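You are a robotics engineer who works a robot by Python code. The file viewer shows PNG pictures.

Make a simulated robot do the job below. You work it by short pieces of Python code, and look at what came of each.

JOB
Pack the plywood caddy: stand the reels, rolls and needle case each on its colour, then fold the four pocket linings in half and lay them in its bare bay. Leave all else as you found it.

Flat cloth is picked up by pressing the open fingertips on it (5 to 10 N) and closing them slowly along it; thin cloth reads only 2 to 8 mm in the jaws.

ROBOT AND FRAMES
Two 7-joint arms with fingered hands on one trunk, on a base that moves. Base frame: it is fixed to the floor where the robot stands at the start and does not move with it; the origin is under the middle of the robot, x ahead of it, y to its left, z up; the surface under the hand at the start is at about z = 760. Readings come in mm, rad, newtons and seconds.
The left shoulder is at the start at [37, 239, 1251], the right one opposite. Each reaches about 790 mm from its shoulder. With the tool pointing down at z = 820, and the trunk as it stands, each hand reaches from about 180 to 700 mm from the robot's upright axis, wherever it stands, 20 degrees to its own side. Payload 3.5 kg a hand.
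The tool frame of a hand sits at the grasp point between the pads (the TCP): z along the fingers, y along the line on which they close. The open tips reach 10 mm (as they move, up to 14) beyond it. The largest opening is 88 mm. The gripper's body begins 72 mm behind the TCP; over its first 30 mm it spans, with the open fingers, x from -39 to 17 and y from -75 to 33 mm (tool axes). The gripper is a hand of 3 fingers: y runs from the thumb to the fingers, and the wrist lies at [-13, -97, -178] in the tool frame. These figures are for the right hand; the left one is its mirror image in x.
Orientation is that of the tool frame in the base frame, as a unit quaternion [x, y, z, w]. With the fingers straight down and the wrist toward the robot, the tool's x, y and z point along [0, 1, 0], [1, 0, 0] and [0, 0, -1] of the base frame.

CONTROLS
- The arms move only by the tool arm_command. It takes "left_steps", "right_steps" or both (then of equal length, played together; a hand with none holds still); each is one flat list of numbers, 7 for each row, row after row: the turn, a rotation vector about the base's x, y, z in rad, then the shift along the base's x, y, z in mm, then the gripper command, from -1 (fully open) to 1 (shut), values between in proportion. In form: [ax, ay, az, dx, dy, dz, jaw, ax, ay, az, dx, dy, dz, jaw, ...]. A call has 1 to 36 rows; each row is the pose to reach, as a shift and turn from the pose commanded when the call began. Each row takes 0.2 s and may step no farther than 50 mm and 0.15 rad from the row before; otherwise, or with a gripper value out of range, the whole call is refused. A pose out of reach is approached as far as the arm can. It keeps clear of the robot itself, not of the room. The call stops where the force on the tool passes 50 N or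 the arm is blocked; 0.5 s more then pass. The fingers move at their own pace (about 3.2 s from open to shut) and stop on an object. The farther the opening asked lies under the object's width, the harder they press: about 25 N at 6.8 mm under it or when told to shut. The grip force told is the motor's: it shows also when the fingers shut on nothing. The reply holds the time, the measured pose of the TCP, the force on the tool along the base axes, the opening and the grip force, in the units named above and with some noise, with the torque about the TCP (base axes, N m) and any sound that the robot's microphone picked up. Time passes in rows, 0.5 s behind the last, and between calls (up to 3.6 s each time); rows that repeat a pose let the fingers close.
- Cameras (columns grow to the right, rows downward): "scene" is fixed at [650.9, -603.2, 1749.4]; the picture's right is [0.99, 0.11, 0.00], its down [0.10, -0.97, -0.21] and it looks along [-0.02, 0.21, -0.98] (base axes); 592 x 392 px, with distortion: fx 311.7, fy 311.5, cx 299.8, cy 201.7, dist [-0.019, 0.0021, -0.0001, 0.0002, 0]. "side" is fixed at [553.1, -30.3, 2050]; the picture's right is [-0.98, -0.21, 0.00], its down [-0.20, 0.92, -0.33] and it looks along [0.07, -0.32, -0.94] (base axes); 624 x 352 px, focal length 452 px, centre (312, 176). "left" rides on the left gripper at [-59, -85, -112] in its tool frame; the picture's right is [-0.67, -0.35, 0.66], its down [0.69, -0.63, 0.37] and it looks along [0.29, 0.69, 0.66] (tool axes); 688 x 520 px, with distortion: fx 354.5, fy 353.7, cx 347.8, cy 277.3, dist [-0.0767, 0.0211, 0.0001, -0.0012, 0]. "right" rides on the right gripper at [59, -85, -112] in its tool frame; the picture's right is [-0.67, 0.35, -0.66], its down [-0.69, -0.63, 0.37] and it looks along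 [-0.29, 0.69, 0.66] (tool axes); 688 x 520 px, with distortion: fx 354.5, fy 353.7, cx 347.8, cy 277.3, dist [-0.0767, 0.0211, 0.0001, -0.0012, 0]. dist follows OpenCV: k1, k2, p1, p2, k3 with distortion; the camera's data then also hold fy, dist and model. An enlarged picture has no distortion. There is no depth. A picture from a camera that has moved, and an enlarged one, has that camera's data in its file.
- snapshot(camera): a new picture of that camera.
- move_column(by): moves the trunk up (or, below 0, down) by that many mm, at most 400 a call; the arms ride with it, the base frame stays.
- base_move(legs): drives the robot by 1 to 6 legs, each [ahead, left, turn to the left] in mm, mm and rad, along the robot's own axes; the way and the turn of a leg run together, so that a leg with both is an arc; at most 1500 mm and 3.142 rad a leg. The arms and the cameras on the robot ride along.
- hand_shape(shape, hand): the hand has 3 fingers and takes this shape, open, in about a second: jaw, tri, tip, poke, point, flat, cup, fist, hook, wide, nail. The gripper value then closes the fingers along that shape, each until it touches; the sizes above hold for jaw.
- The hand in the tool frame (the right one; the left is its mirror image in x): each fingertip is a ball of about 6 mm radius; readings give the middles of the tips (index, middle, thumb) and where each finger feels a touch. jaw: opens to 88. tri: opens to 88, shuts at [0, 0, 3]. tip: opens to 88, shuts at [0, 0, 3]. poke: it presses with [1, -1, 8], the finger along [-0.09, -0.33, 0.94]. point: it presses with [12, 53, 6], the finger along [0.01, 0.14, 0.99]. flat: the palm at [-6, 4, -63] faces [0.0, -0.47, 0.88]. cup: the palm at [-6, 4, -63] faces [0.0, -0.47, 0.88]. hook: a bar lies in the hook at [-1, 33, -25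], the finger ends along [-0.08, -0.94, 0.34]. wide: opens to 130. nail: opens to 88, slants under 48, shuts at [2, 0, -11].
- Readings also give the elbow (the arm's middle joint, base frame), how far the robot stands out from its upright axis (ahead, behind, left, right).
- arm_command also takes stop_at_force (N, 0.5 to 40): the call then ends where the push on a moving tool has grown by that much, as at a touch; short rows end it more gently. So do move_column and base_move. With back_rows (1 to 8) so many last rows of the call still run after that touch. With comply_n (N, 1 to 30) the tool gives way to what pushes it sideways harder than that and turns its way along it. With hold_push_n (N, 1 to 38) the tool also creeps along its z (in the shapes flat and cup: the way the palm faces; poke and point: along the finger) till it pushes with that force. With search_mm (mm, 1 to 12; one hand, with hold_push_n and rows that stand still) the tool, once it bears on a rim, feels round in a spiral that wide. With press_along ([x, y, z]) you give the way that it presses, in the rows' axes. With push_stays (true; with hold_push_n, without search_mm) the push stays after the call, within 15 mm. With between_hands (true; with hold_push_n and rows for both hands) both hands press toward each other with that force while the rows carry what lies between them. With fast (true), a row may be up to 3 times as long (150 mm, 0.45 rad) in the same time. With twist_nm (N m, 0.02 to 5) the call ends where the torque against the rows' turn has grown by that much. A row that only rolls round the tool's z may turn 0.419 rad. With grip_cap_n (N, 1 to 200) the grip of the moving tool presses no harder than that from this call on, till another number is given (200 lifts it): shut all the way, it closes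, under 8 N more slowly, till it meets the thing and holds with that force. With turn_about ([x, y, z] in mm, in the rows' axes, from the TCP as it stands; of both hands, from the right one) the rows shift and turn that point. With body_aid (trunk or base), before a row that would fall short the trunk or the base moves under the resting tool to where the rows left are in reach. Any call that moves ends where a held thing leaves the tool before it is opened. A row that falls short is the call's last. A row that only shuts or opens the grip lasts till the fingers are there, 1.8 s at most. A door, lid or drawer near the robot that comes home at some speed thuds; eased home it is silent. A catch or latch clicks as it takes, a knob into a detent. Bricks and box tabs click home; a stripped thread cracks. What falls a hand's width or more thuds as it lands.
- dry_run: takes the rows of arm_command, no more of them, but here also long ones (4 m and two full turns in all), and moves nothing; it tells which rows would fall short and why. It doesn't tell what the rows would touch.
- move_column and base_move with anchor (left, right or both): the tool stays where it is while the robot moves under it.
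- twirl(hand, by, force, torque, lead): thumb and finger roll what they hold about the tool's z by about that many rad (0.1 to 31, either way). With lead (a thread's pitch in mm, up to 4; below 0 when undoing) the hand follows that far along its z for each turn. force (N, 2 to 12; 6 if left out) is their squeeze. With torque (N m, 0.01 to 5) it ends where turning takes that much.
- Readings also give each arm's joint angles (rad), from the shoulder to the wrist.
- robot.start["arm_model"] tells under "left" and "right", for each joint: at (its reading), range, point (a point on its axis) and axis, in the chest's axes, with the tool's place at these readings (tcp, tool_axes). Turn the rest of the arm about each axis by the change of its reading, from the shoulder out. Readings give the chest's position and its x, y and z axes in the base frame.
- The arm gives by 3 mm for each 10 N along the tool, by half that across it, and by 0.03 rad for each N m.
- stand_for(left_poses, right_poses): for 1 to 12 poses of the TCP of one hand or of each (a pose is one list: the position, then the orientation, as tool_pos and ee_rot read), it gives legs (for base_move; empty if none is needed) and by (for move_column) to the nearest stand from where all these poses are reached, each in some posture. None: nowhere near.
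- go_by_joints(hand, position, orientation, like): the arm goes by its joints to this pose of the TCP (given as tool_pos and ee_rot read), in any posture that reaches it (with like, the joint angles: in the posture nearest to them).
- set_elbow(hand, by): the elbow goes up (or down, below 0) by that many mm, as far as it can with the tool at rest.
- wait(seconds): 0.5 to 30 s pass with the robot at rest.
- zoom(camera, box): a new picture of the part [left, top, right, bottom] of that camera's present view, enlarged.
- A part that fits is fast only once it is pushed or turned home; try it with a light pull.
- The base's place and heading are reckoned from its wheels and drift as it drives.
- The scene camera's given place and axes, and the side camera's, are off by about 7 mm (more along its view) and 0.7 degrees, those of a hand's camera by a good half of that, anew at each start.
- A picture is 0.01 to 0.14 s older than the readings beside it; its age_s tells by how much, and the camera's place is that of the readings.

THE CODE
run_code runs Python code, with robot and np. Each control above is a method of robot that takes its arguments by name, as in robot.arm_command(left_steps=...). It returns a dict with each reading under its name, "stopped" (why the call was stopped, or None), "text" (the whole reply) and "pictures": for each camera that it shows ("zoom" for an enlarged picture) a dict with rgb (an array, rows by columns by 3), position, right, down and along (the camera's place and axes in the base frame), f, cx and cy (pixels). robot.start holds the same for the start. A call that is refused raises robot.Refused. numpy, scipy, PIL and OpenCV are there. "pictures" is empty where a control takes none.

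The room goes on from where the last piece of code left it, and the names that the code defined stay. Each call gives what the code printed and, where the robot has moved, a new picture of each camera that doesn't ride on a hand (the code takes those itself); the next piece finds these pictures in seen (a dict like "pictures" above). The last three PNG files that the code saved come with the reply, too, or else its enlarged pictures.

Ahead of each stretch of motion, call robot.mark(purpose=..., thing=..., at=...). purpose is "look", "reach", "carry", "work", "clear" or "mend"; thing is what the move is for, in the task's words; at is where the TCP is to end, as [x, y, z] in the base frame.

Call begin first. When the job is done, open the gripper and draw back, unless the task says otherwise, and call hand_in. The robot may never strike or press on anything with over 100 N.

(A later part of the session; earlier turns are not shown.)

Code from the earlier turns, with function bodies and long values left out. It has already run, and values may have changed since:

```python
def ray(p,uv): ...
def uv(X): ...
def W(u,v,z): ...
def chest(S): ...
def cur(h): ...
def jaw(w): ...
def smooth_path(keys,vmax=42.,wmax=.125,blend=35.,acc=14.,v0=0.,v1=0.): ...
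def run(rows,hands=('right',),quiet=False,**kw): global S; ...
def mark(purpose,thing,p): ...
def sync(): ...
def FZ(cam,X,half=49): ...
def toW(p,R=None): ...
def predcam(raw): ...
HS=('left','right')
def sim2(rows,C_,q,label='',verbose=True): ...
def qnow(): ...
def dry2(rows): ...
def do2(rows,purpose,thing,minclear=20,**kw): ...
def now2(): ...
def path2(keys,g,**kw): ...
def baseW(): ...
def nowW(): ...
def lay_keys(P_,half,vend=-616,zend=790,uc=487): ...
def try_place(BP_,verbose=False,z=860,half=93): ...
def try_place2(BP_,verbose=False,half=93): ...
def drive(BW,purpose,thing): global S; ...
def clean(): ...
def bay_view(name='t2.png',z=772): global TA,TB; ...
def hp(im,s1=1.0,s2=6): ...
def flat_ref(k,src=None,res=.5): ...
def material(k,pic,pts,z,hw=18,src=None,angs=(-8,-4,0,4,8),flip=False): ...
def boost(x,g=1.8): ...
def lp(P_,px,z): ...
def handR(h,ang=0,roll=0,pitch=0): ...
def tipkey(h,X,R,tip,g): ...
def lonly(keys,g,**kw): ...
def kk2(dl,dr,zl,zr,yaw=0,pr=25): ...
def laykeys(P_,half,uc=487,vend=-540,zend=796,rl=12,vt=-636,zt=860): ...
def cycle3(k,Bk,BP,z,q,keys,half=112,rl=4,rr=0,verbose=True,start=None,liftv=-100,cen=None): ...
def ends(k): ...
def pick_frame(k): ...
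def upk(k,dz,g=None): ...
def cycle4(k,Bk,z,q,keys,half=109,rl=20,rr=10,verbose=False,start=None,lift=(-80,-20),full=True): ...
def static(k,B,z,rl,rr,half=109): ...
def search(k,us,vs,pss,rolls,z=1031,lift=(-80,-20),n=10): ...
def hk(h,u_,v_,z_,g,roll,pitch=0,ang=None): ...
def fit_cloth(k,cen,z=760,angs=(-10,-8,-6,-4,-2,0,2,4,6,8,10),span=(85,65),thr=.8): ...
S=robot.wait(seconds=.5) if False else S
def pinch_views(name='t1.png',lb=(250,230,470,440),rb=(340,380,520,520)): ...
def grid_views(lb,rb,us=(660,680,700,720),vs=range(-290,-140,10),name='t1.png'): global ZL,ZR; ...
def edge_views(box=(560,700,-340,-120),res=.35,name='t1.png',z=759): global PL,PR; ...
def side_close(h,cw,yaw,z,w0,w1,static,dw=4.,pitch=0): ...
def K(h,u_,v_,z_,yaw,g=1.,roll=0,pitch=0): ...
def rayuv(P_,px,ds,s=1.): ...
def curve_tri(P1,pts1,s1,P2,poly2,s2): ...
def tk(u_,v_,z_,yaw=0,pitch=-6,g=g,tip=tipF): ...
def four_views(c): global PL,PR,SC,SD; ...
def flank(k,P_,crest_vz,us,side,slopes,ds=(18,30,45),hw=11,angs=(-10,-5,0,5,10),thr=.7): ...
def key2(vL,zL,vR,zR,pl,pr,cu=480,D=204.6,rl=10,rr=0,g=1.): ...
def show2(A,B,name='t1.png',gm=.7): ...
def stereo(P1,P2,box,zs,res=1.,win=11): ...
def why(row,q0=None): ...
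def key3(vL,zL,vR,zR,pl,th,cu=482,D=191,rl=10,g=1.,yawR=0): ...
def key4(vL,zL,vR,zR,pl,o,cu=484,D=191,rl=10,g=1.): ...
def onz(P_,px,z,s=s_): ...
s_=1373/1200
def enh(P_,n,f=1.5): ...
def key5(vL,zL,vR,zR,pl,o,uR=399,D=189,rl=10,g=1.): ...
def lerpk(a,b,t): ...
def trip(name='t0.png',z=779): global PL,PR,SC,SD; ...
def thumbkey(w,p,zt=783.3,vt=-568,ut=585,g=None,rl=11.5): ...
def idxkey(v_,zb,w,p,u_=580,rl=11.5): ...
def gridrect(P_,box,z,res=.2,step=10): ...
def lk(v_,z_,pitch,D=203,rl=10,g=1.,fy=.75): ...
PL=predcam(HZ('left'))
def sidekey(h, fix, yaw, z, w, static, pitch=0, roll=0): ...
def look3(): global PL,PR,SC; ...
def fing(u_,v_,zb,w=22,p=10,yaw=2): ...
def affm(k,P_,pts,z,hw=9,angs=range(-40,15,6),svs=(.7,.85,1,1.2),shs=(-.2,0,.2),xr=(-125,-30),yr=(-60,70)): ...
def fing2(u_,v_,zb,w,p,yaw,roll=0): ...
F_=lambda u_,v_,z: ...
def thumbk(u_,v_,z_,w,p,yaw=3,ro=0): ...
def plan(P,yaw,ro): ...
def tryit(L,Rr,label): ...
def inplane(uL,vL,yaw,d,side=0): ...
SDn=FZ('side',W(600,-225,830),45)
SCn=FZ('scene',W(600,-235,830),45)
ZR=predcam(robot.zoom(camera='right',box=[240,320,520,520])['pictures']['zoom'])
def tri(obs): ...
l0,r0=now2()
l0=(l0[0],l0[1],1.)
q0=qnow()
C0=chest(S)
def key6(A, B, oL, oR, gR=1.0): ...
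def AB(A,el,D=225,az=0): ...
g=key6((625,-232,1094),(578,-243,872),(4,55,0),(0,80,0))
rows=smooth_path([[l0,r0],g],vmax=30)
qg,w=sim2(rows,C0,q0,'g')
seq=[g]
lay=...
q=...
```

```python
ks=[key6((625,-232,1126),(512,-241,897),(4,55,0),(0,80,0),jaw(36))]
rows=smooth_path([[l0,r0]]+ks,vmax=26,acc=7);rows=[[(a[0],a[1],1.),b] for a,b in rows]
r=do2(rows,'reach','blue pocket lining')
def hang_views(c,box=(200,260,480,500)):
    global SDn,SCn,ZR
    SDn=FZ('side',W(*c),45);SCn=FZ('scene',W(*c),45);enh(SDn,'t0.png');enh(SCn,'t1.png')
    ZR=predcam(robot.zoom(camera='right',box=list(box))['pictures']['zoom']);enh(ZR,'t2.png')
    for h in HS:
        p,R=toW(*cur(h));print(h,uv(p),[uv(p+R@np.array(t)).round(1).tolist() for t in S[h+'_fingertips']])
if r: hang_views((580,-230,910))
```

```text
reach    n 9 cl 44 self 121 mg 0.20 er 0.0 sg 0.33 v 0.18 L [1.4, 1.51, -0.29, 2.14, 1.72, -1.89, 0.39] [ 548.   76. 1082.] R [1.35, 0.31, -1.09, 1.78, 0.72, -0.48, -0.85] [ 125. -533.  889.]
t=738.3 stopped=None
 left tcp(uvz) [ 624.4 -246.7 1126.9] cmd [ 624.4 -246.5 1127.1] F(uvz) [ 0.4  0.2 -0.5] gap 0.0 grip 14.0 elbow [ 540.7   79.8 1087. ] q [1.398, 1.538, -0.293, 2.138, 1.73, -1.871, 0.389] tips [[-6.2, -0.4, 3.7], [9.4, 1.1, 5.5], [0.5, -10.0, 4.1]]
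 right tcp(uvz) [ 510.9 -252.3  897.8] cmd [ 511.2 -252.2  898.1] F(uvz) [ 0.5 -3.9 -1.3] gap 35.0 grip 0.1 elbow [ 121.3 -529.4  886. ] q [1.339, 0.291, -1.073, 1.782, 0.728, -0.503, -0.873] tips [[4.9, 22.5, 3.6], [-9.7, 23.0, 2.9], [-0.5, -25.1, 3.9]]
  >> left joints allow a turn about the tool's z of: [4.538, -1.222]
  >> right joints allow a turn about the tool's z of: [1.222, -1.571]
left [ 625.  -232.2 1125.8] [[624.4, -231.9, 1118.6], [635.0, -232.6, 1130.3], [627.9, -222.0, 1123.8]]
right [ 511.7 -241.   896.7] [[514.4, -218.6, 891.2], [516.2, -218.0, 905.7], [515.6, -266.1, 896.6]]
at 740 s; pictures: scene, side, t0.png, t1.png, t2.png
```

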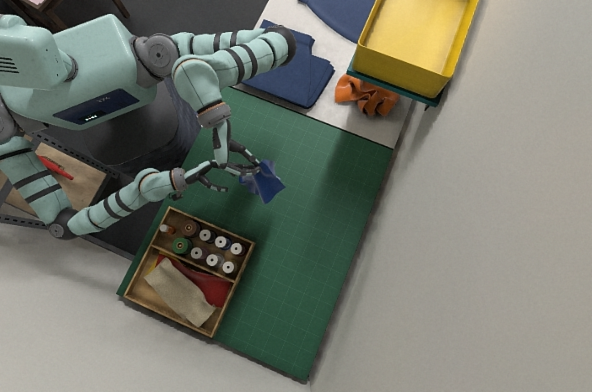

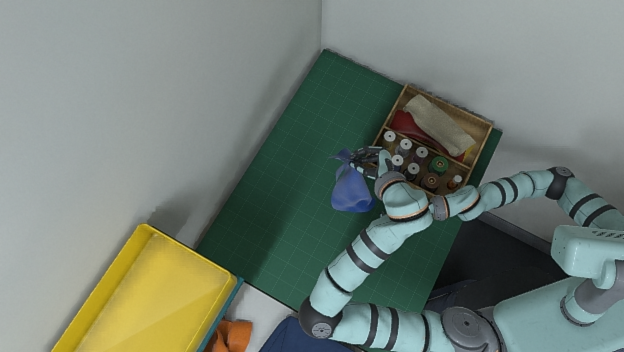

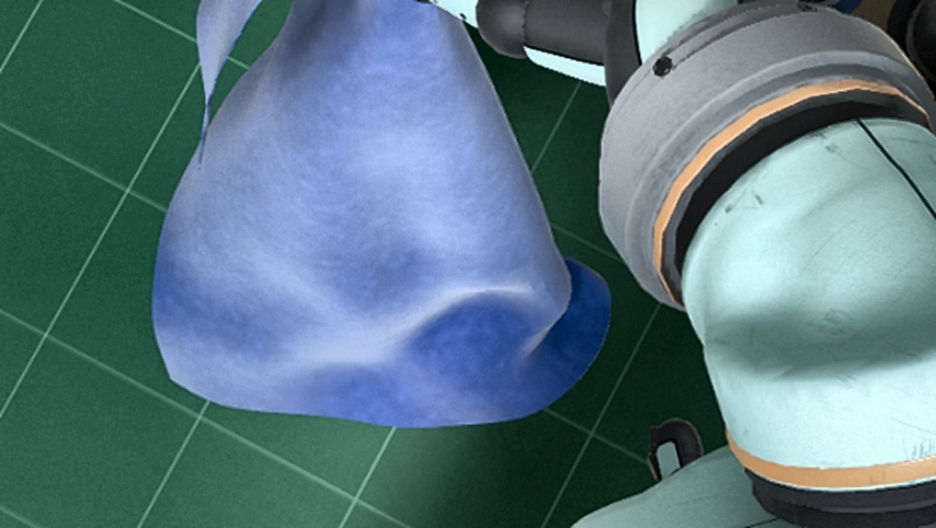

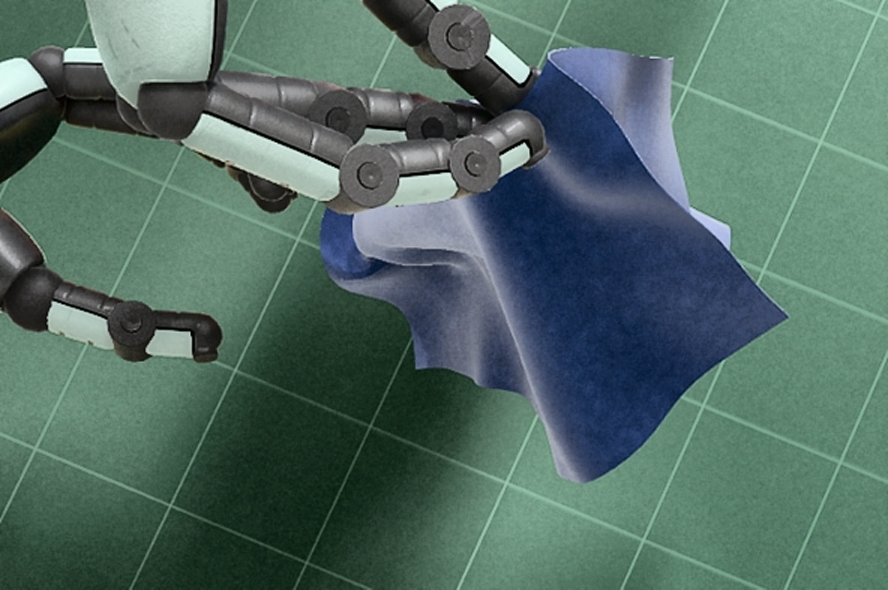

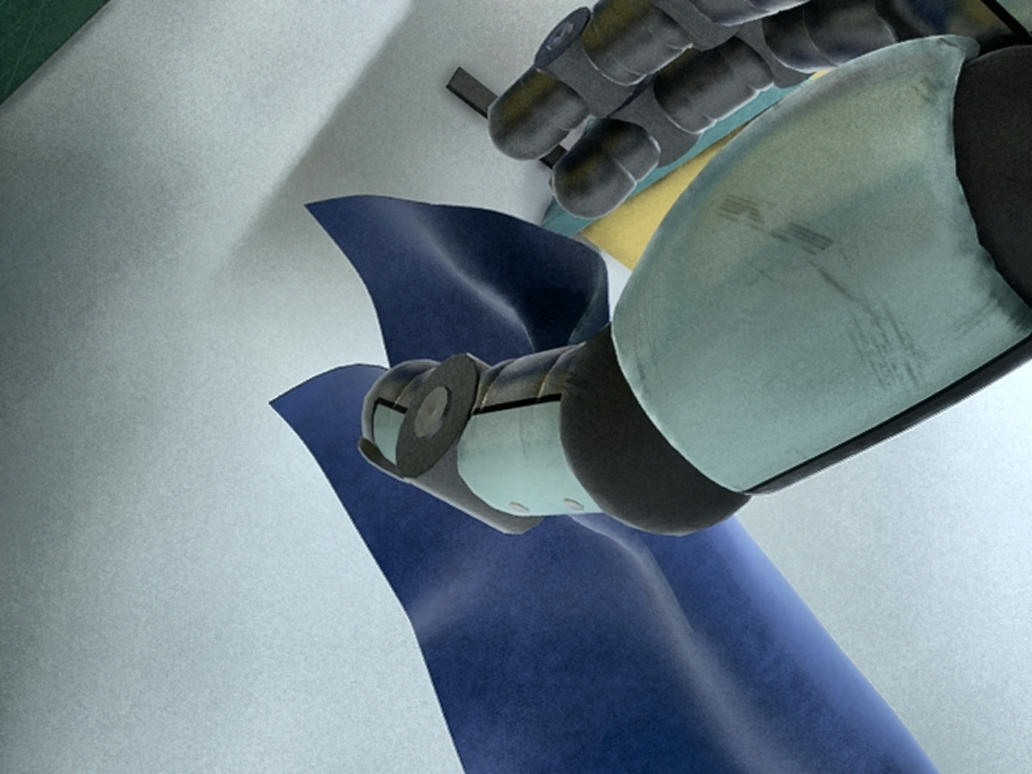

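```python
def curve3(Pa,pa,Pb,pb):
    pb=np.array(pb,float);t=np.linspace(0,len(pb)-1,200);D=np.c_[np.interp(t,range(len(pb)),pb[:,0]),np.interp(t,range(len(pb)),pb[:,1])]
    for p_ in pa:
        c=[tri([(Pa,p_),(Pb,tuple(d))]) for d in D];i=int(np.argmin([x[1][0] for x in c]));print(p_,D[i].round(),c[i])
print(tri([(ZR,(270,403)),(SCn,(416,368))]))
curve3(ZR,[(300,432),(320,460),(365,540),(410,615)],SCn,[(416,368),(440,368),(470,377),(480,385),(525,393)])
curve3(ZR,[(310,380),(345,365),(385,367)],SCn,[(416,368),(414,340),(408,315),(385,300),(350,290),(330,275),(320,245)])
print('+v corner',tri([(ZR,(305,206)),(SDn,(170,380))]))
curve3(ZR,[(360,196),(440,205),(520,222),(580,243),(605,270),(610,315)],SDn,[(170,380),(215,405),(300,414),(400,428),(500,422),(550,405),(595,360),(610,305),(595,270),(570,258)])
```

```text
(array([ 576., -248.,  890.]), [0.6, 0.6])
(300, 432) [441. 368.] (array([ 584., -246.,  899.]), [0.0, 0.0])
(320, 460) [446. 370.] (array([ 587., -247.,  905.]), [0.0, 0.0])
(365, 540) [473. 379.] (array([ 600., -250.,  924.]), [0.0, 0.0])
(410, 615) [501. 389.] (array([ 613., -252.,  943.]), [0.0, 0.0])
(310, 380) [414. 347.] (array([ 573., -243.,  893.]), [0.0, 0.0])
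(345, 365) [411. 327.] (array([ 570., -238.,  897.]), [0.1, 0.1])
(385, 367) [400. 310.] (array([ 567., -236.,  902.]), [0.0, 0.0])
+v corner (array([ 638., -175.,  881.]), [1.0, 1.0])
(360, 196) [205. 399.] (array([ 626., -172.,  891.]), [0.1, 0.1])
(440, 205) [308. 415.] (array([ 600., -177.,  904.]), [0.0, 0.0])
(520, 222) [371. 424.] (array([ 585., -179.,  918.]), [0.0, 0.0])
(580, 243) [519. 415.] (array([ 553., -198.,  921.]), [0.0, 0.0])
(605, 270) [317. 416.] (array([ 596., -167.,  947.]), [0.0, 0.0])
(610, 315) [170. 380.] (array([ 630., -152.,  968.]), [0.0, 0.0])
at 740 s; pictures: none, as the robot has not moved
```

```python
sync();l0,r0=now2();l0=(l0[0],l0[1],1.)
ks=[[l0,K('right',558,-240,895,0,jaw(32),84,0)],[l0,K('right',573,-239.5,899,0,jaw(32),86,0)],[l0,K('right',574,-239,913,0,jaw(32),86,0)]]
rows=smooth_path([[l0,r0]]+ks,vmax=16,acc=6,blend=8)
q,w=sim2(rows,chest(S),qnow(),'in')
if w[0]>15 and dry2(rows):
    mark('reach','blue pocket lining',rows[-1][1][0]);r=run([[x[1]] for x in rows],('right',))
    hang_views((580,-230,910),(220,260,460,460))
```

```text
in       n 7 cl 33 self 164 mg 0.38 er 0.0 sg 0.35 v 0.08 L [1.41, 1.52, -0.31, 2.14, 1.73, -1.88, 0.4] [ 547.   77. 1084.] R [1.48, 0.21, -1.12, 1.49, 0.72, -0.23, -1.0] [ 161. -510.  916.]
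t=745.4 stopped=None
 right tcp(uvz) [ 574.2 -252.5  914.3] cmd [ 573.2 -252.   914.1] F(uvz) [ 1.2 -3.6 -2.2] gap 31.5 grip 0.0 elbow [ 158.3 -510.   920. ] q [1.487, 0.202, -1.129, 1.484, 0.716, -0.23, -0.986] tips [[4.7, 21.9, 4.5], [-8.7, 21.8, 2.6], [-0.2, -22.6, 2.3]]
  >> right joints allow a turn about the tool's z of: [1.396, -1.222]
left [ 625.1 -232.1 1125.7] [[624.5, -231.7, 1118.5], [635.0, -232.5, 1130.2], [628.0, -221.9, 1123.8]]
right [ 574.9 -239.5  913.2] [[579.0, -217.5, 908.2], [578.1, -217.6, 921.7], [577.3, -262.0, 913.2]]
at 747 s; pictures: scene, side, t0.png, t1.png, t2.png
```

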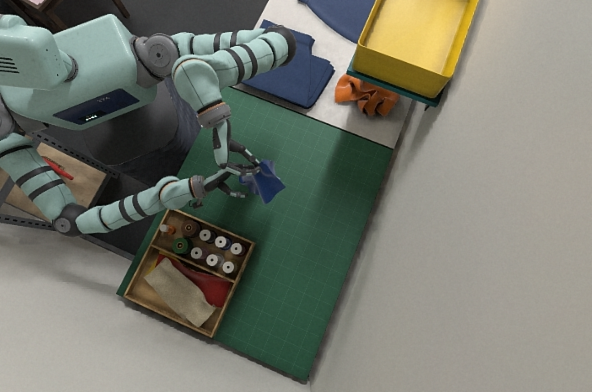

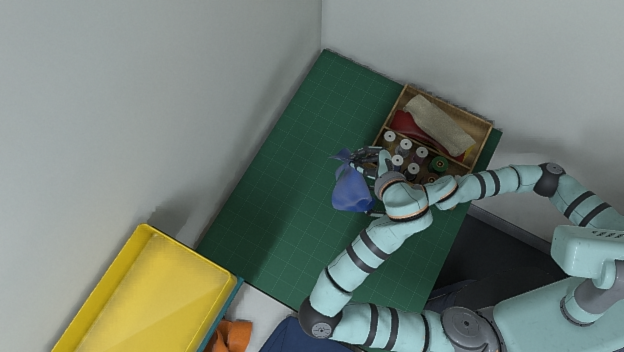

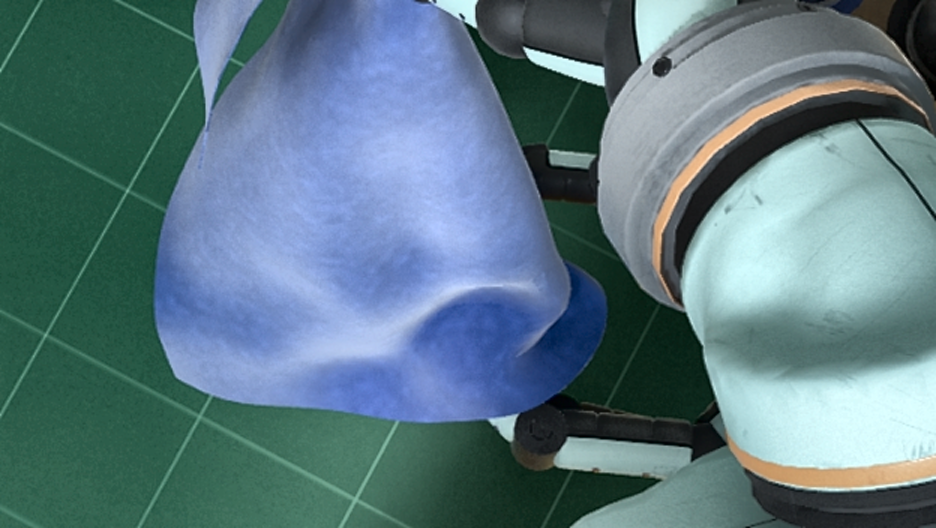

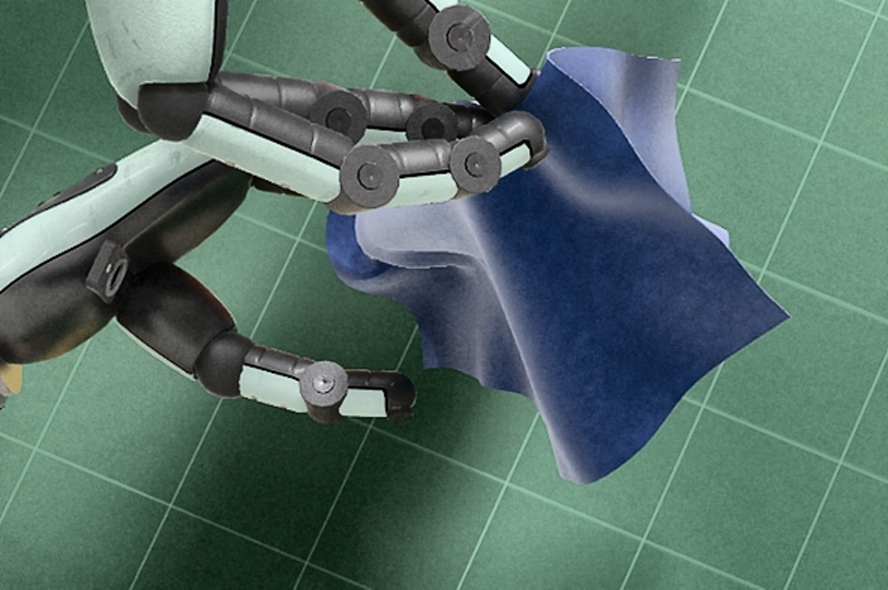

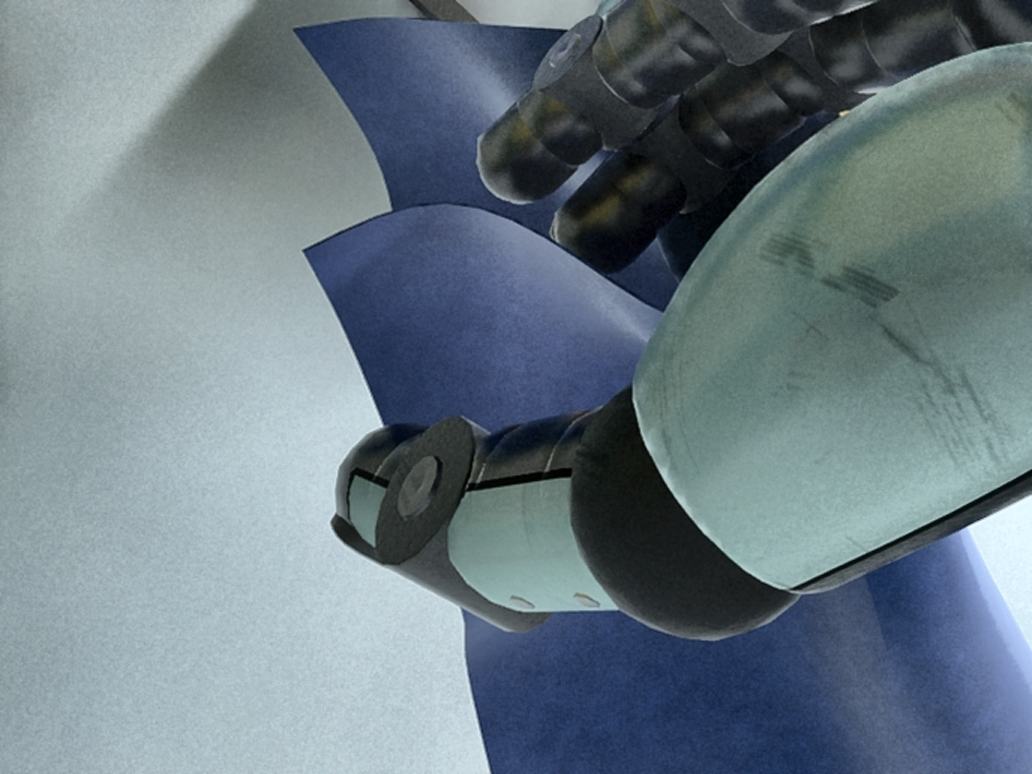

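```python
sync();l0,r0=now2();l0=(l0[0],l0[1],1.)
r=run([[(r0[0],r0[1],1.)]]*2,('right',),grip_cap_n=14)
hang_views((580,-230,910),(220,260,460,460))
```

```text
t=752.5 stopped=None
 right tcp(uvz) [ 574.1 -252.6  914.2] cmd [ 574.2 -252.5  914.3] F(uvz) [ 1.  -3.9 -2.1] gap 0.0 grip 14.1 elbow [ 158.3 -510.   919. ] q [1.487, 0.202, -1.129, 1.484, 0.716, -0.23, -0.986] tips [[5.1, -0.9, 1.8], [-10.1, 3.0, 4.4], [-2.3, -4.3, 3.1]]
  >> left_mean force: [0.36, 0.01, -0.61]
  >> right_mean force: [-0.03, -3.81, -2.28]
  >> right joints allow a turn about the tool's z of: [1.396, -1.222]
left [ 625.  -232.  1125.7] [[624.5, -231.6, 1118.5], [635.0, -232.4, 1130.2], [627.9, -221.8, 1123.8]]
right [ 574.9 -239.6  913.1] [[576.3, -240.5, 907.9], [580.0, -236.6, 922.9], [578.1, -243.9, 915.2]]
at 754 s; pictures: scene, side, t0.png, t1.png, t2.png
```

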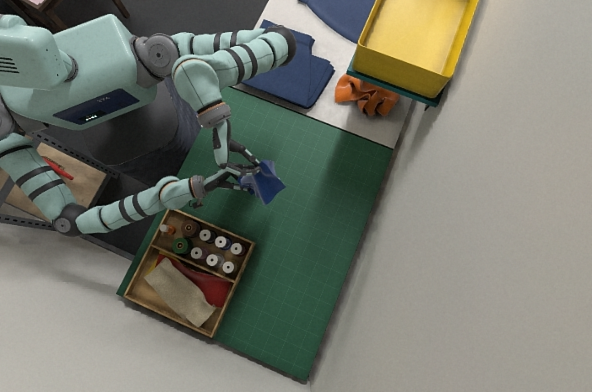

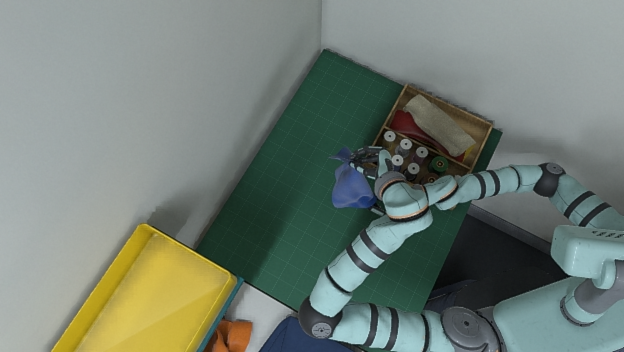

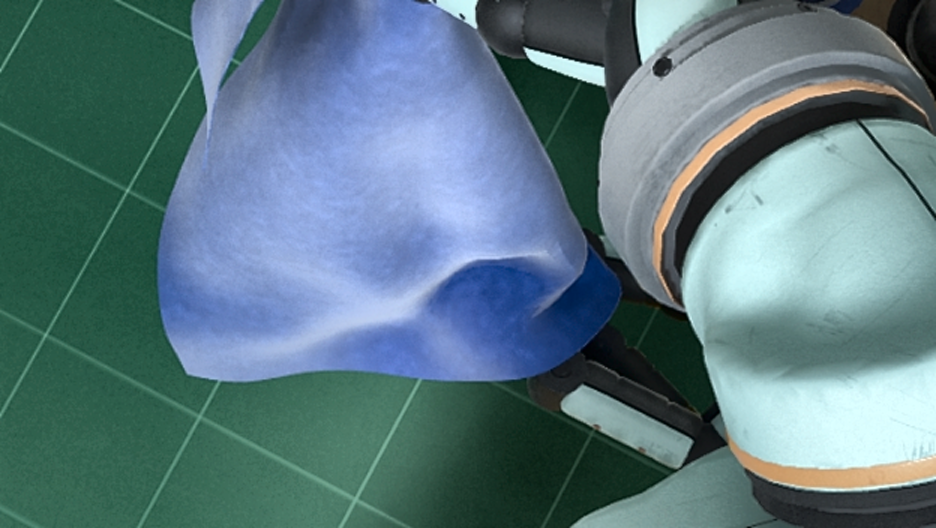

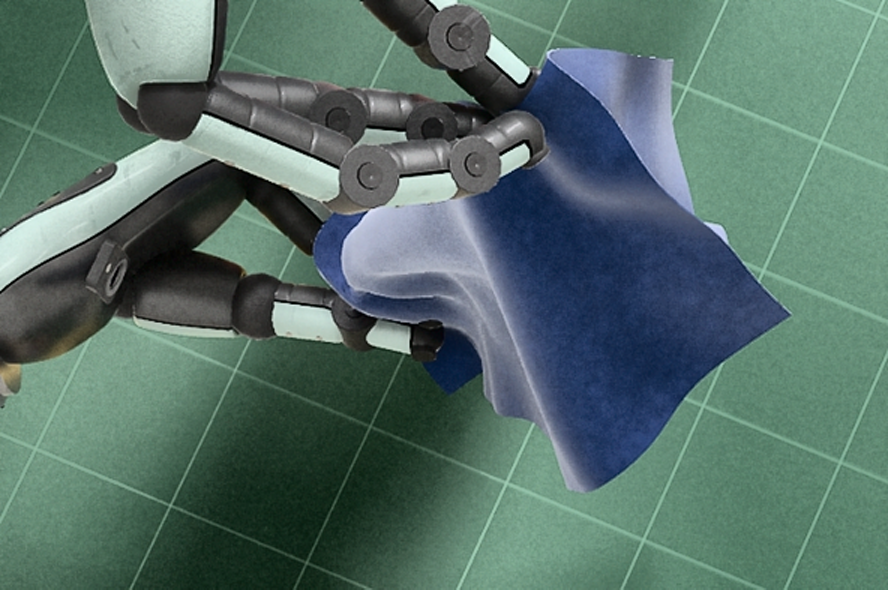

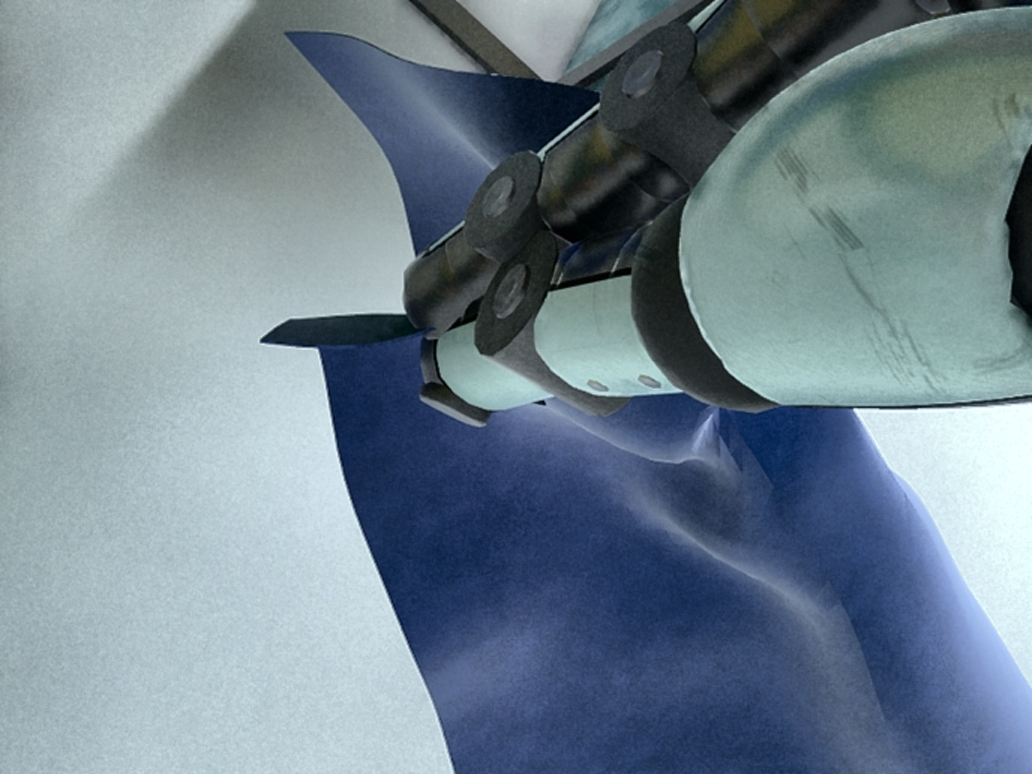

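```python
sync();l0,r0=now2();l0=(l0[0],l0[1],1.);r0=(r0[0],r0[1],1.)
Dd=217
prof=[(-76.6,(625,-232,1125.7),(4,55,0),(0,86,0)),(-60,(625,-238,1120),(3,47,0),(0,74,0)),(-40,(622,-250,1100),(2,37,0),(0,60,1)),(-20,(616,-266,1062),(1,27,0),(0,46,2)),(0,(608,-284,1015),(0,18,1),(0,34,4)),(21,(598,-305,965),(0,10,2),(0,22,7))]
els=np.array([p_[0] for p_ in prof]);PP=np.array([np.r_[p_[1],p_[2],p_[3]] for p_ in prof],float)
from scipy.interpolate import PchipInterpolator as PCH
f=PCH(els,PP,axis=0);N=18;t=np.linspace(0,1,N+1)[1:];t=t*t*(3-2*t)*.6+t*.4
rows=[]
for e in els[0]+(els[-1]-els[0])*t:
    x=f(e);az=8*max(0,(-e-40)/36.6);rows.append(key6(x[:3],AB(x[:3],e,Dd,az),x[3:6],x[6:9]))
print(uv(toW(*rows[0][1][:2])[0]))
r=do2(rows,'carry','blue pocket lining')
if r: four_views((500,-305,900))
```

```text
[ 565.4 -240.5  916.9]
carry    n18 cl 47 self 103 mg 0.39 er 0.0 sg 0.35 v 0.16 L [1.18, 1.28, -0.37, 1.88, 1.95, -1.63, 0.42] [ 561.   39. 1007.] R [2.13, 0.64, -1.09, 1.66, 2.47, -1.41, -0.52] [ 122. -563. 1148.]
t=761.8 stopped=None
 left tcp(uvz) [ 595.3 -318.7  966.6] cmd [ 595.3 -318.7  966.1] F(uvz) [-1.5  1.   0.6] gap 0.0 grip 14.3 elbow [ 555.9   39.5 1007. ] q [1.164, 1.281, -0.335, 1.887, 1.953, -1.644, 0.421] tips [[-6.2, -0.4, 3.7], [9.4, 1.1, 5.5], [0.5, -10.0, 4.1]]
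 right tcp(uvz) [ 392.  -312.2 1044.9] cmd [ 392.8 -312.9 1043.9] F(uvz) [ 1.6 -0.4 -0.9] gap 0.0 grip 13.7 elbow [ 117.1 -560.9 1151. ] q [2.138, 0.63, -1.089, 1.656, 2.463, -1.405, -0.51] tips [[5.1, -0.9, 1.8], [-10.1, 3.0, 4.4], [-2.0, -2.8, 2.7]]
  >> left joints allow a turn about the tool's z of: [1.222, -1.745]
  >> right joints allow a turn about the tool's z of: [1.92, -0.698]
at 766 s; pictures: scene, side, t0.png, t1.png, t2.png
```

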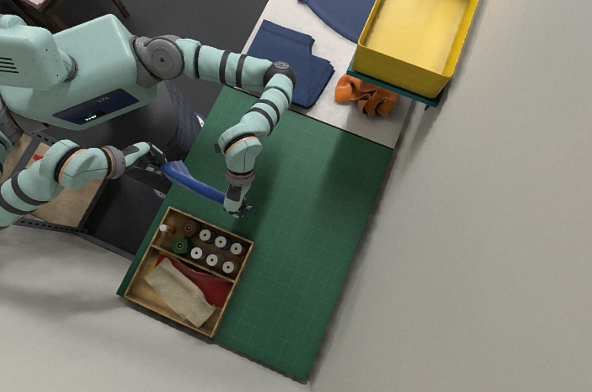

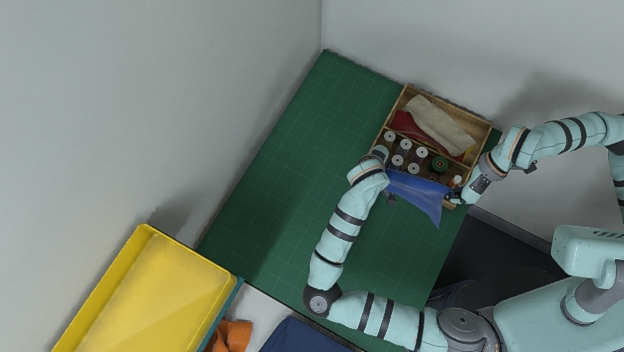

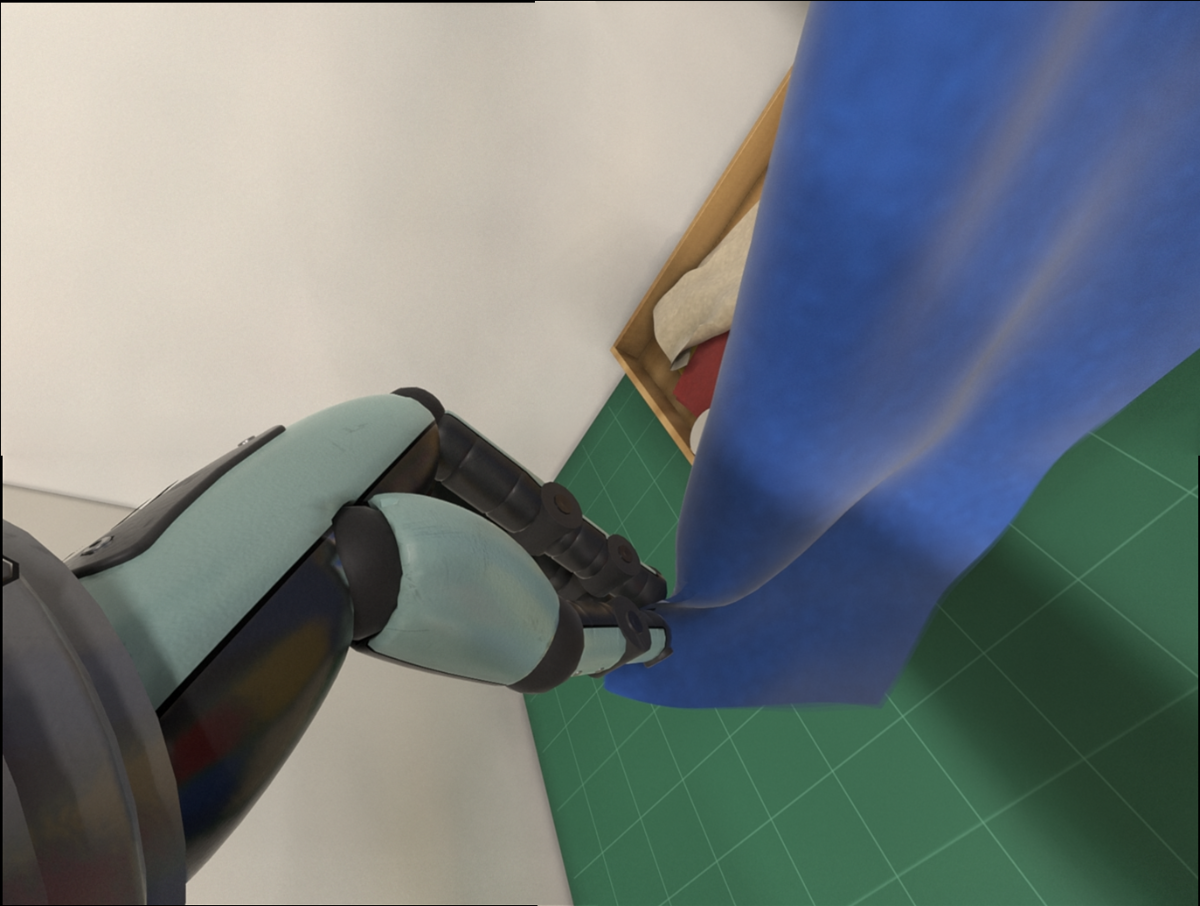

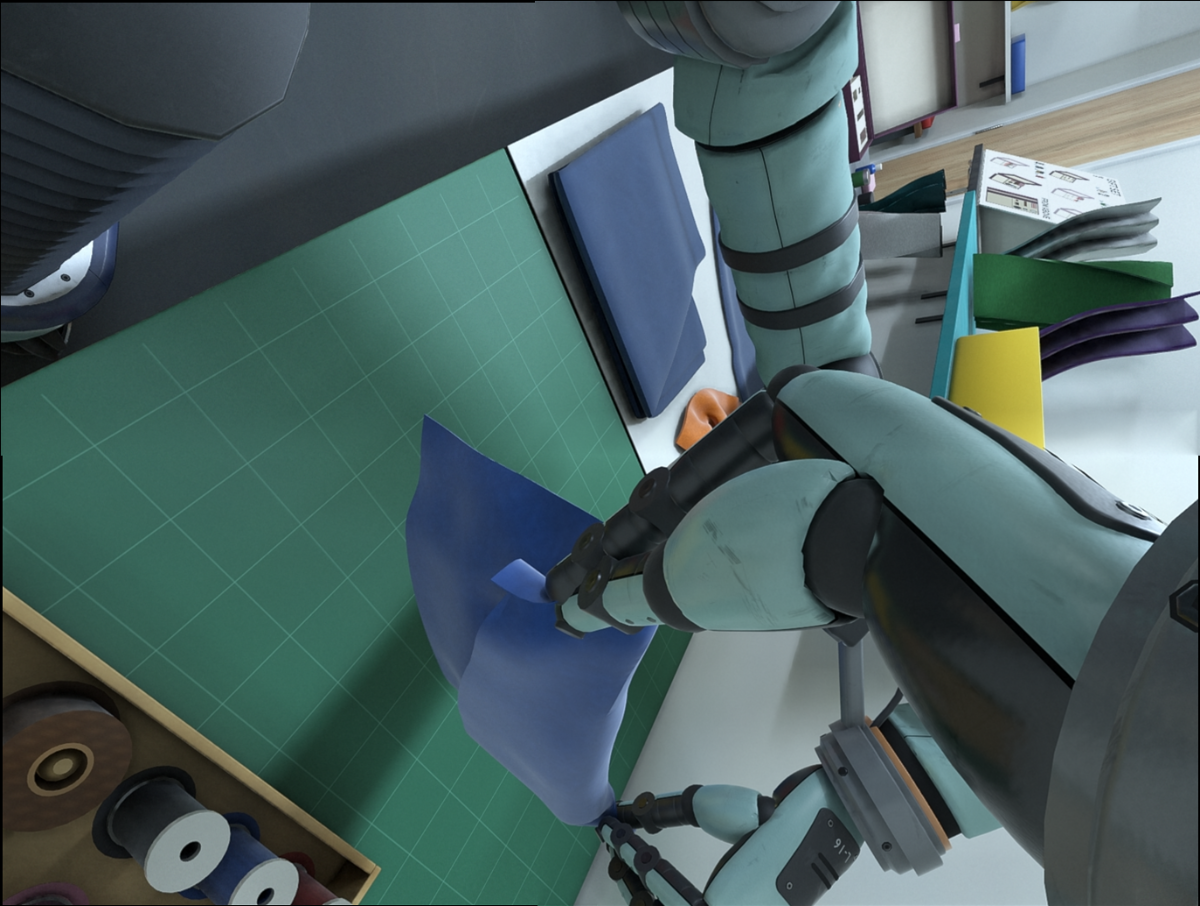

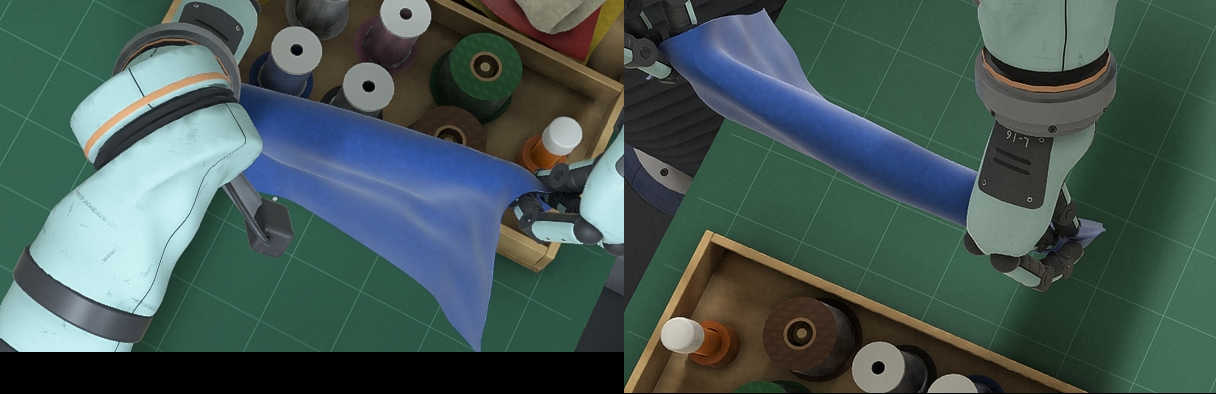

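```python
SDn=FZ('side',W(500,-290,920),65);SCn=FZ('scene',W(500,-290,930),70);enh(SDn,'t0.png');enh(SCn,'t1.png')
ZR=predcam(robot.zoom(camera='right',box=[180,220,460,500])['pictures']['zoom']);enh(ZR,'t2.png')
print(uv(np.array(ZR['position'])),uv(np.array(PL['position'])))
```

```text
[ 297.8 -378.8 1133.7] [ 519.1 -216.5 1062.2]
at 771 s; pictures: t0.png, t1.png, t2.png
```

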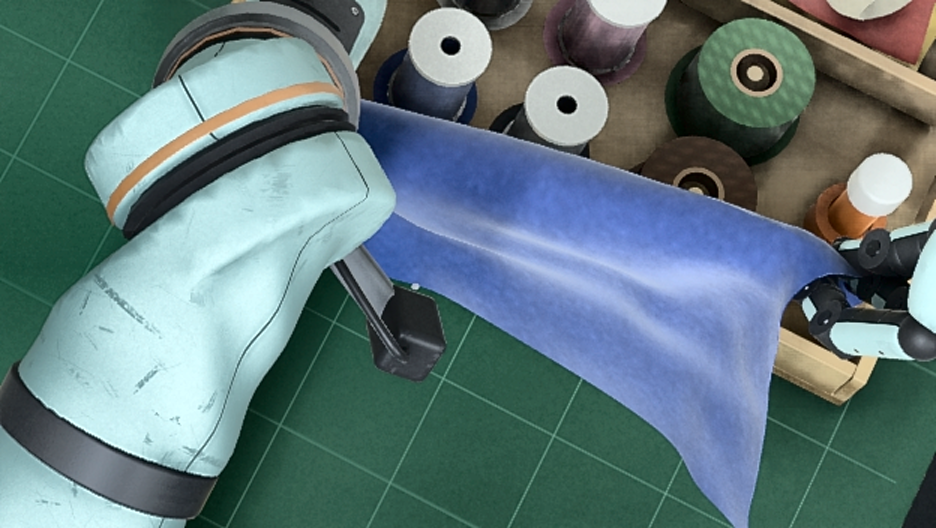

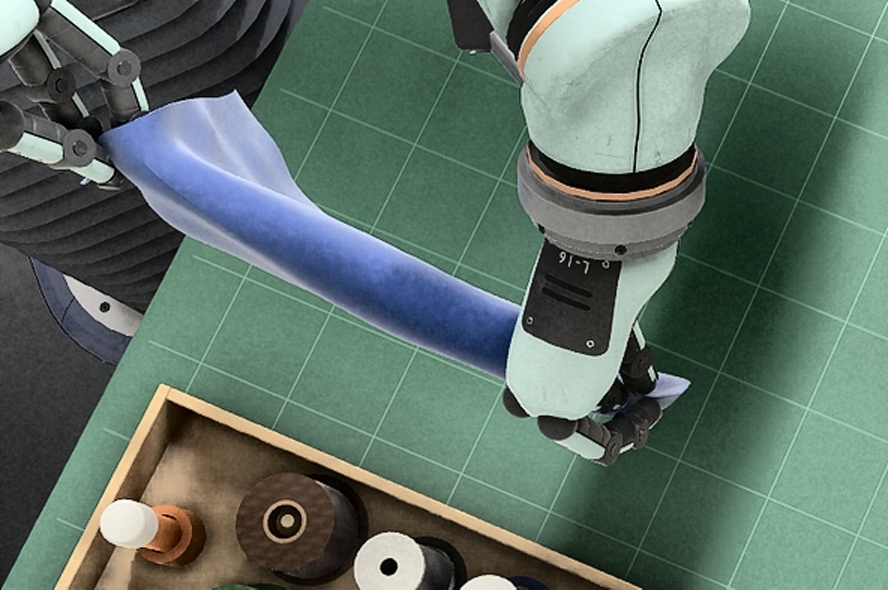

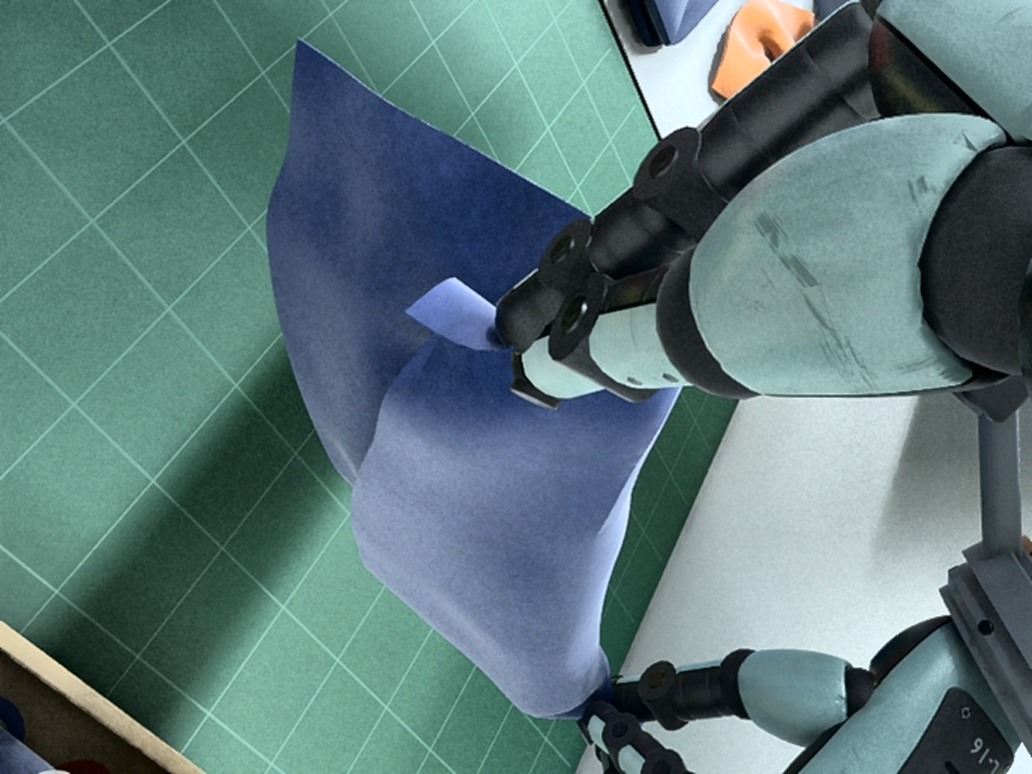

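```python
print('+v near corner',tri([(ZR,(300,38)),(SCn,(235,90))]),tri([(SDn,(745,540)),(SCn,(235,90))]))
print('long edge');curve3(ZR,[(288,150),(268,210),(275,300),(300,390),(330,455),(352,487)],SDn,[(745,540),(680,455),(655,425),(560,365),(450,303),(420,286),(390,280),(360,265)])
print('near edge');curve3(ZR,[(380,95),(480,150),(590,215)],SDn,[(745,540),(757,480),(768,410),(778,330),(790,295),(830,275)])
k=1200/688*1.0
def tri2(obs):
    return tri([(P_,(px[0]*1.5/s,px[1]*1.5/s)) for P_,px,s in obs])
# far +v corner from the left camera: lies about 88 mm from the pinch
for px in ((885,705),(605,685),(960,580),(1080,440),(1199,348)):
    d=ray(PL,[px[0]/k,px[1]/k])[0];o=np.array(PL['position'])
    print(px,[uv(o+d*(z-o[2])/d[2]).round().tolist() for z in (870,885,900,960,975)])
print('held corner',[onz(ZR,(406,313),z,1/1.5).tolist() for z in (1015,1025,1035)])
```

```text
+v near corner (array([ 372., -241.,  930.]), [0.2, 0.2]) (array([ 374., -241.,  933.]), [0.7, 0.7])
long edge
(288, 150) [699. 480.] (array([ 396., -257.,  921.]), [0.1, 0.1])
(268, 210) [672. 445.] (array([ 409., -267.,  912.]), [0.0, 0.0])
(275, 300) [608. 395.] (array([ 436., -276.,  902.]), [0.1, 0.1])
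(300, 390) [522. 344.] (array([ 471., -283.,  890.]), [0.2, 0.2])
(330, 455) [453. 305.] (array([ 500., -286.,  885.]), [0.2, 0.2])
(352, 487) [405. 283.] (array([ 519., -286.,  881.]), [0.0, 0.0])
near edge
(380, 95) [756. 483.] (array([ 383., -252.,  962.]), [0.1, 0.1])
(480, 150) [766. 423.] (array([ 393., -261.,  994.]), [0.0, 0.0])
(590, 215) [774. 365.] (array([ 403., -269., 1024.]), [0.1, 0.1])
(885, 705) [[769.0, -835.0, 870.0], [750.0, -787.0, 885.0], [730.0, -739.0, 900.0], [652.0, -546.0, 960.0], [633.0, -497.0, 975.0]]
(605, 685) [[1495.0, -2229.0, 870.0], [1419.0, -2071.0, 885.0], [1342.0, -1914.0, 900.0], [1038.0, -1286.0, 960.0], [962.0, -1129.0, 975.0]]
(960, 580) [[681.0, -820.0, 870.0], [668.0, -773.0, 885.0], [655.0, -726.0, 900.0], [605.0, -537.0, 960.0], [592.0, -490.0, 975.0]]
(1080, 440) [[581.0, -761.0, 870.0], [576.0, -718.0, 885.0], [571.0, -676.0, 900.0], [552.0, -506.0, 960.0], [547.0, -463.0, 975.0]]
(1199, 348) [[520.0, -692.0, 870.0], [520.0, -655.0, 885.0], [520.0, -617.0, 900.0], [520.0, -469.0, 960.0], [520.0, -432.0, 975.0]]
held corner [[389.0, -310.0, 1015.0], [381.0, -316.0, 1025.0], [374.0, -321.0, 1035.0]]
at 771 s; pictures: none, as the robot has not moved
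```

```python
print(PL['rgb'].shape)
sync();l0,r0=now2();l0=(l0[0],l0[1],1.);r0=(r0[0],r0[1],1.);q0=qnow();C0=chest(S)
out=[]
for yaw in (-15,-30,-45):
  for ro in (30,45,60):
    for pi_ in (0,15,30):
        o=(yaw,ro,pi_)
        ks=[key6((595,-450,965),(385,-460,1010),(0,10,8),o),key6((590,-630,886),(385,-655,930),(0,10,28),o)]
        rows=smooth_path([[l0,r0]]+ks,vmax=42);q,w=sim2(rows,C0,q0,'',False)
        r2=smooth_path([ks[-1],key6((590,-546,802),(385,-575,850),(0,10,3),o),key6((590,-546,802),(380,-615,812),(0,10,3),o)],vmax=42);q2,w2=sim2(r2,C0,q,'',False)
        print(o,np.round(w[:4],1),np.round(w2[:4],1),uv(handR('right',*o)[:,2]).round(2))
```

```text
(1034, 1373, 3)
(-15, 30, 0) [-55.  105.1   0.3   0. ] [-55.  132.7   0.3   0. ] [ 0.5 -0.1 -0.9]
(-15, 30, 15) [-55.  105.    0.4   0. ] [-50.1 123.8   0.5   0. ] [ 0.4 -0.3 -0.8]
(-15, 30, 30) [ -9.4 104.8   0.4   0. ] [ -6.9 111.9   0.7   0. ] [ 0.4 -0.6 -0.8]
(-15, 45, 0) [-55.  105.3   0.4   0. ] [-55.  134.8   0.5   0. ] [ 0.7 -0.2 -0.7]
(-15, 45, 15) [-50.3 105.2   0.4   0. ] [-45.3 132.6   0.7   0. ] [ 0.6 -0.4 -0.7]
(-15, 45, 30) [-19.9 104.8   0.4   0. ] [-14.9 124.8   0.6   0. ] [ 0.6 -0.5 -0.6]
(-15, 60, 0) [-55.  104.9   0.4   0. ] [-55.  136.7   0.5   0. ] [ 0.8 -0.2 -0.5]
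(-15, 60, 15) [-50.1 105.    0.4   0. ] [-45.1 135.2   0.6   0. ] [ 0.8 -0.3 -0.5]
(-15, 60, 30) [-27.  104.8   0.4   0. ] [-27.  133.9   0.5   0. ] [ 0.8 -0.5 -0.4]
(-30, 30, 0) [-55.  105.    0.4   0. ] [-55.  130.9   0.5   0. ] [ 0.4 -0.2 -0.9]
(-30, 30, 15) [-31.  104.8   0.4   0. ] [-25.9 116.7   0.7   0. ] [ 0.3 -0.4 -0.8]
(-30, 30, 30) [  1.3 100.5   0.4   0. ] [ -3.5 102.7   0.7   0. ] [ 0.2 -0.6 -0.8]
(-30, 45, 0) [-48.7 104.9   0.4   0. ] [-43.7 132.3   0.6   0. ] [ 0.6 -0.3 -0.7]
(-30, 45, 15) [-16.3 104.8   0.4   0. ] [-15.4 124.7   0.6   0. ] [ 0.5 -0.5 -0.7]
(-30, 45, 30) [ -9.7 104.7   0.4   0. ] [-11.9 113.3   0.6   0. ] [ 0.4 -0.7 -0.6]
(-30, 60, 0) [-32.5 104.7   0.3   0. ] [-27.5 133.7   0.5   0. ] [ 0.8 -0.4 -0.5]
(-30, 60, 15) [-15.8 104.8   0.3   0. ] [-16.6 132.    0.5   0. ] [ 0.7 -0.6 -0.5]
(-30, 60, 30) [-14.6 104.6   0.3   0. ] [-15.6 125.    0.5   0. ] [ 0.6 -0.7 -0.4]
(-45, 30, 0) [-37.4 104.6   0.4   0. ] [-32.3 124.6   0.7   0. ] [ 0.3 -0.3 -0.9]
(-45, 30, 15) [ -6.6 104.5   0.4   0. ] [ -9.6 109.2   0.7   0. ] [ 0.2 -0.5 -0.8]
(-45, 30, 30) [ 9.7 91.7  0.4  0. ] [ 4.2 94.1  0.7  0. ] [ 0.1 -0.7 -0.8]
(-45, 45, 0) [-14.4 104.6   0.4   0. ] [-16.2 126.9   0.5   0. ] [ 0.5 -0.5 -0.7]
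(-45, 45, 15) [-10.3 104.5   0.4   0. ] [-13.8 114.    0.5   0. ] [ 0.4 -0.6 -0.7]
(-45, 45, 30) [-1.2 99.5  0.4  0. ] [ -5.  101.5   0.6   0. ] [ 0.2 -0.8 -0.6]
(-45, 60, 0) [-14.3 104.6   0.2   0. ] [-16.6 130.1   0.4   0. ] [ 0.6 -0.6 -0.5]
(-45, 60, 15) [-12.7 104.5   0.3   0. ] [-15.4 120.5   0.4   0. ] [ 0.5 -0.7 -0.5]
(-45, 60, 30) [ -8.3 104.5   0.4   0. ] [-11.4 111.1   0.5   0. ] [ 0.4 -0.8 -0.4]
at 771 s; pictures: none, as the robot has not moved
```

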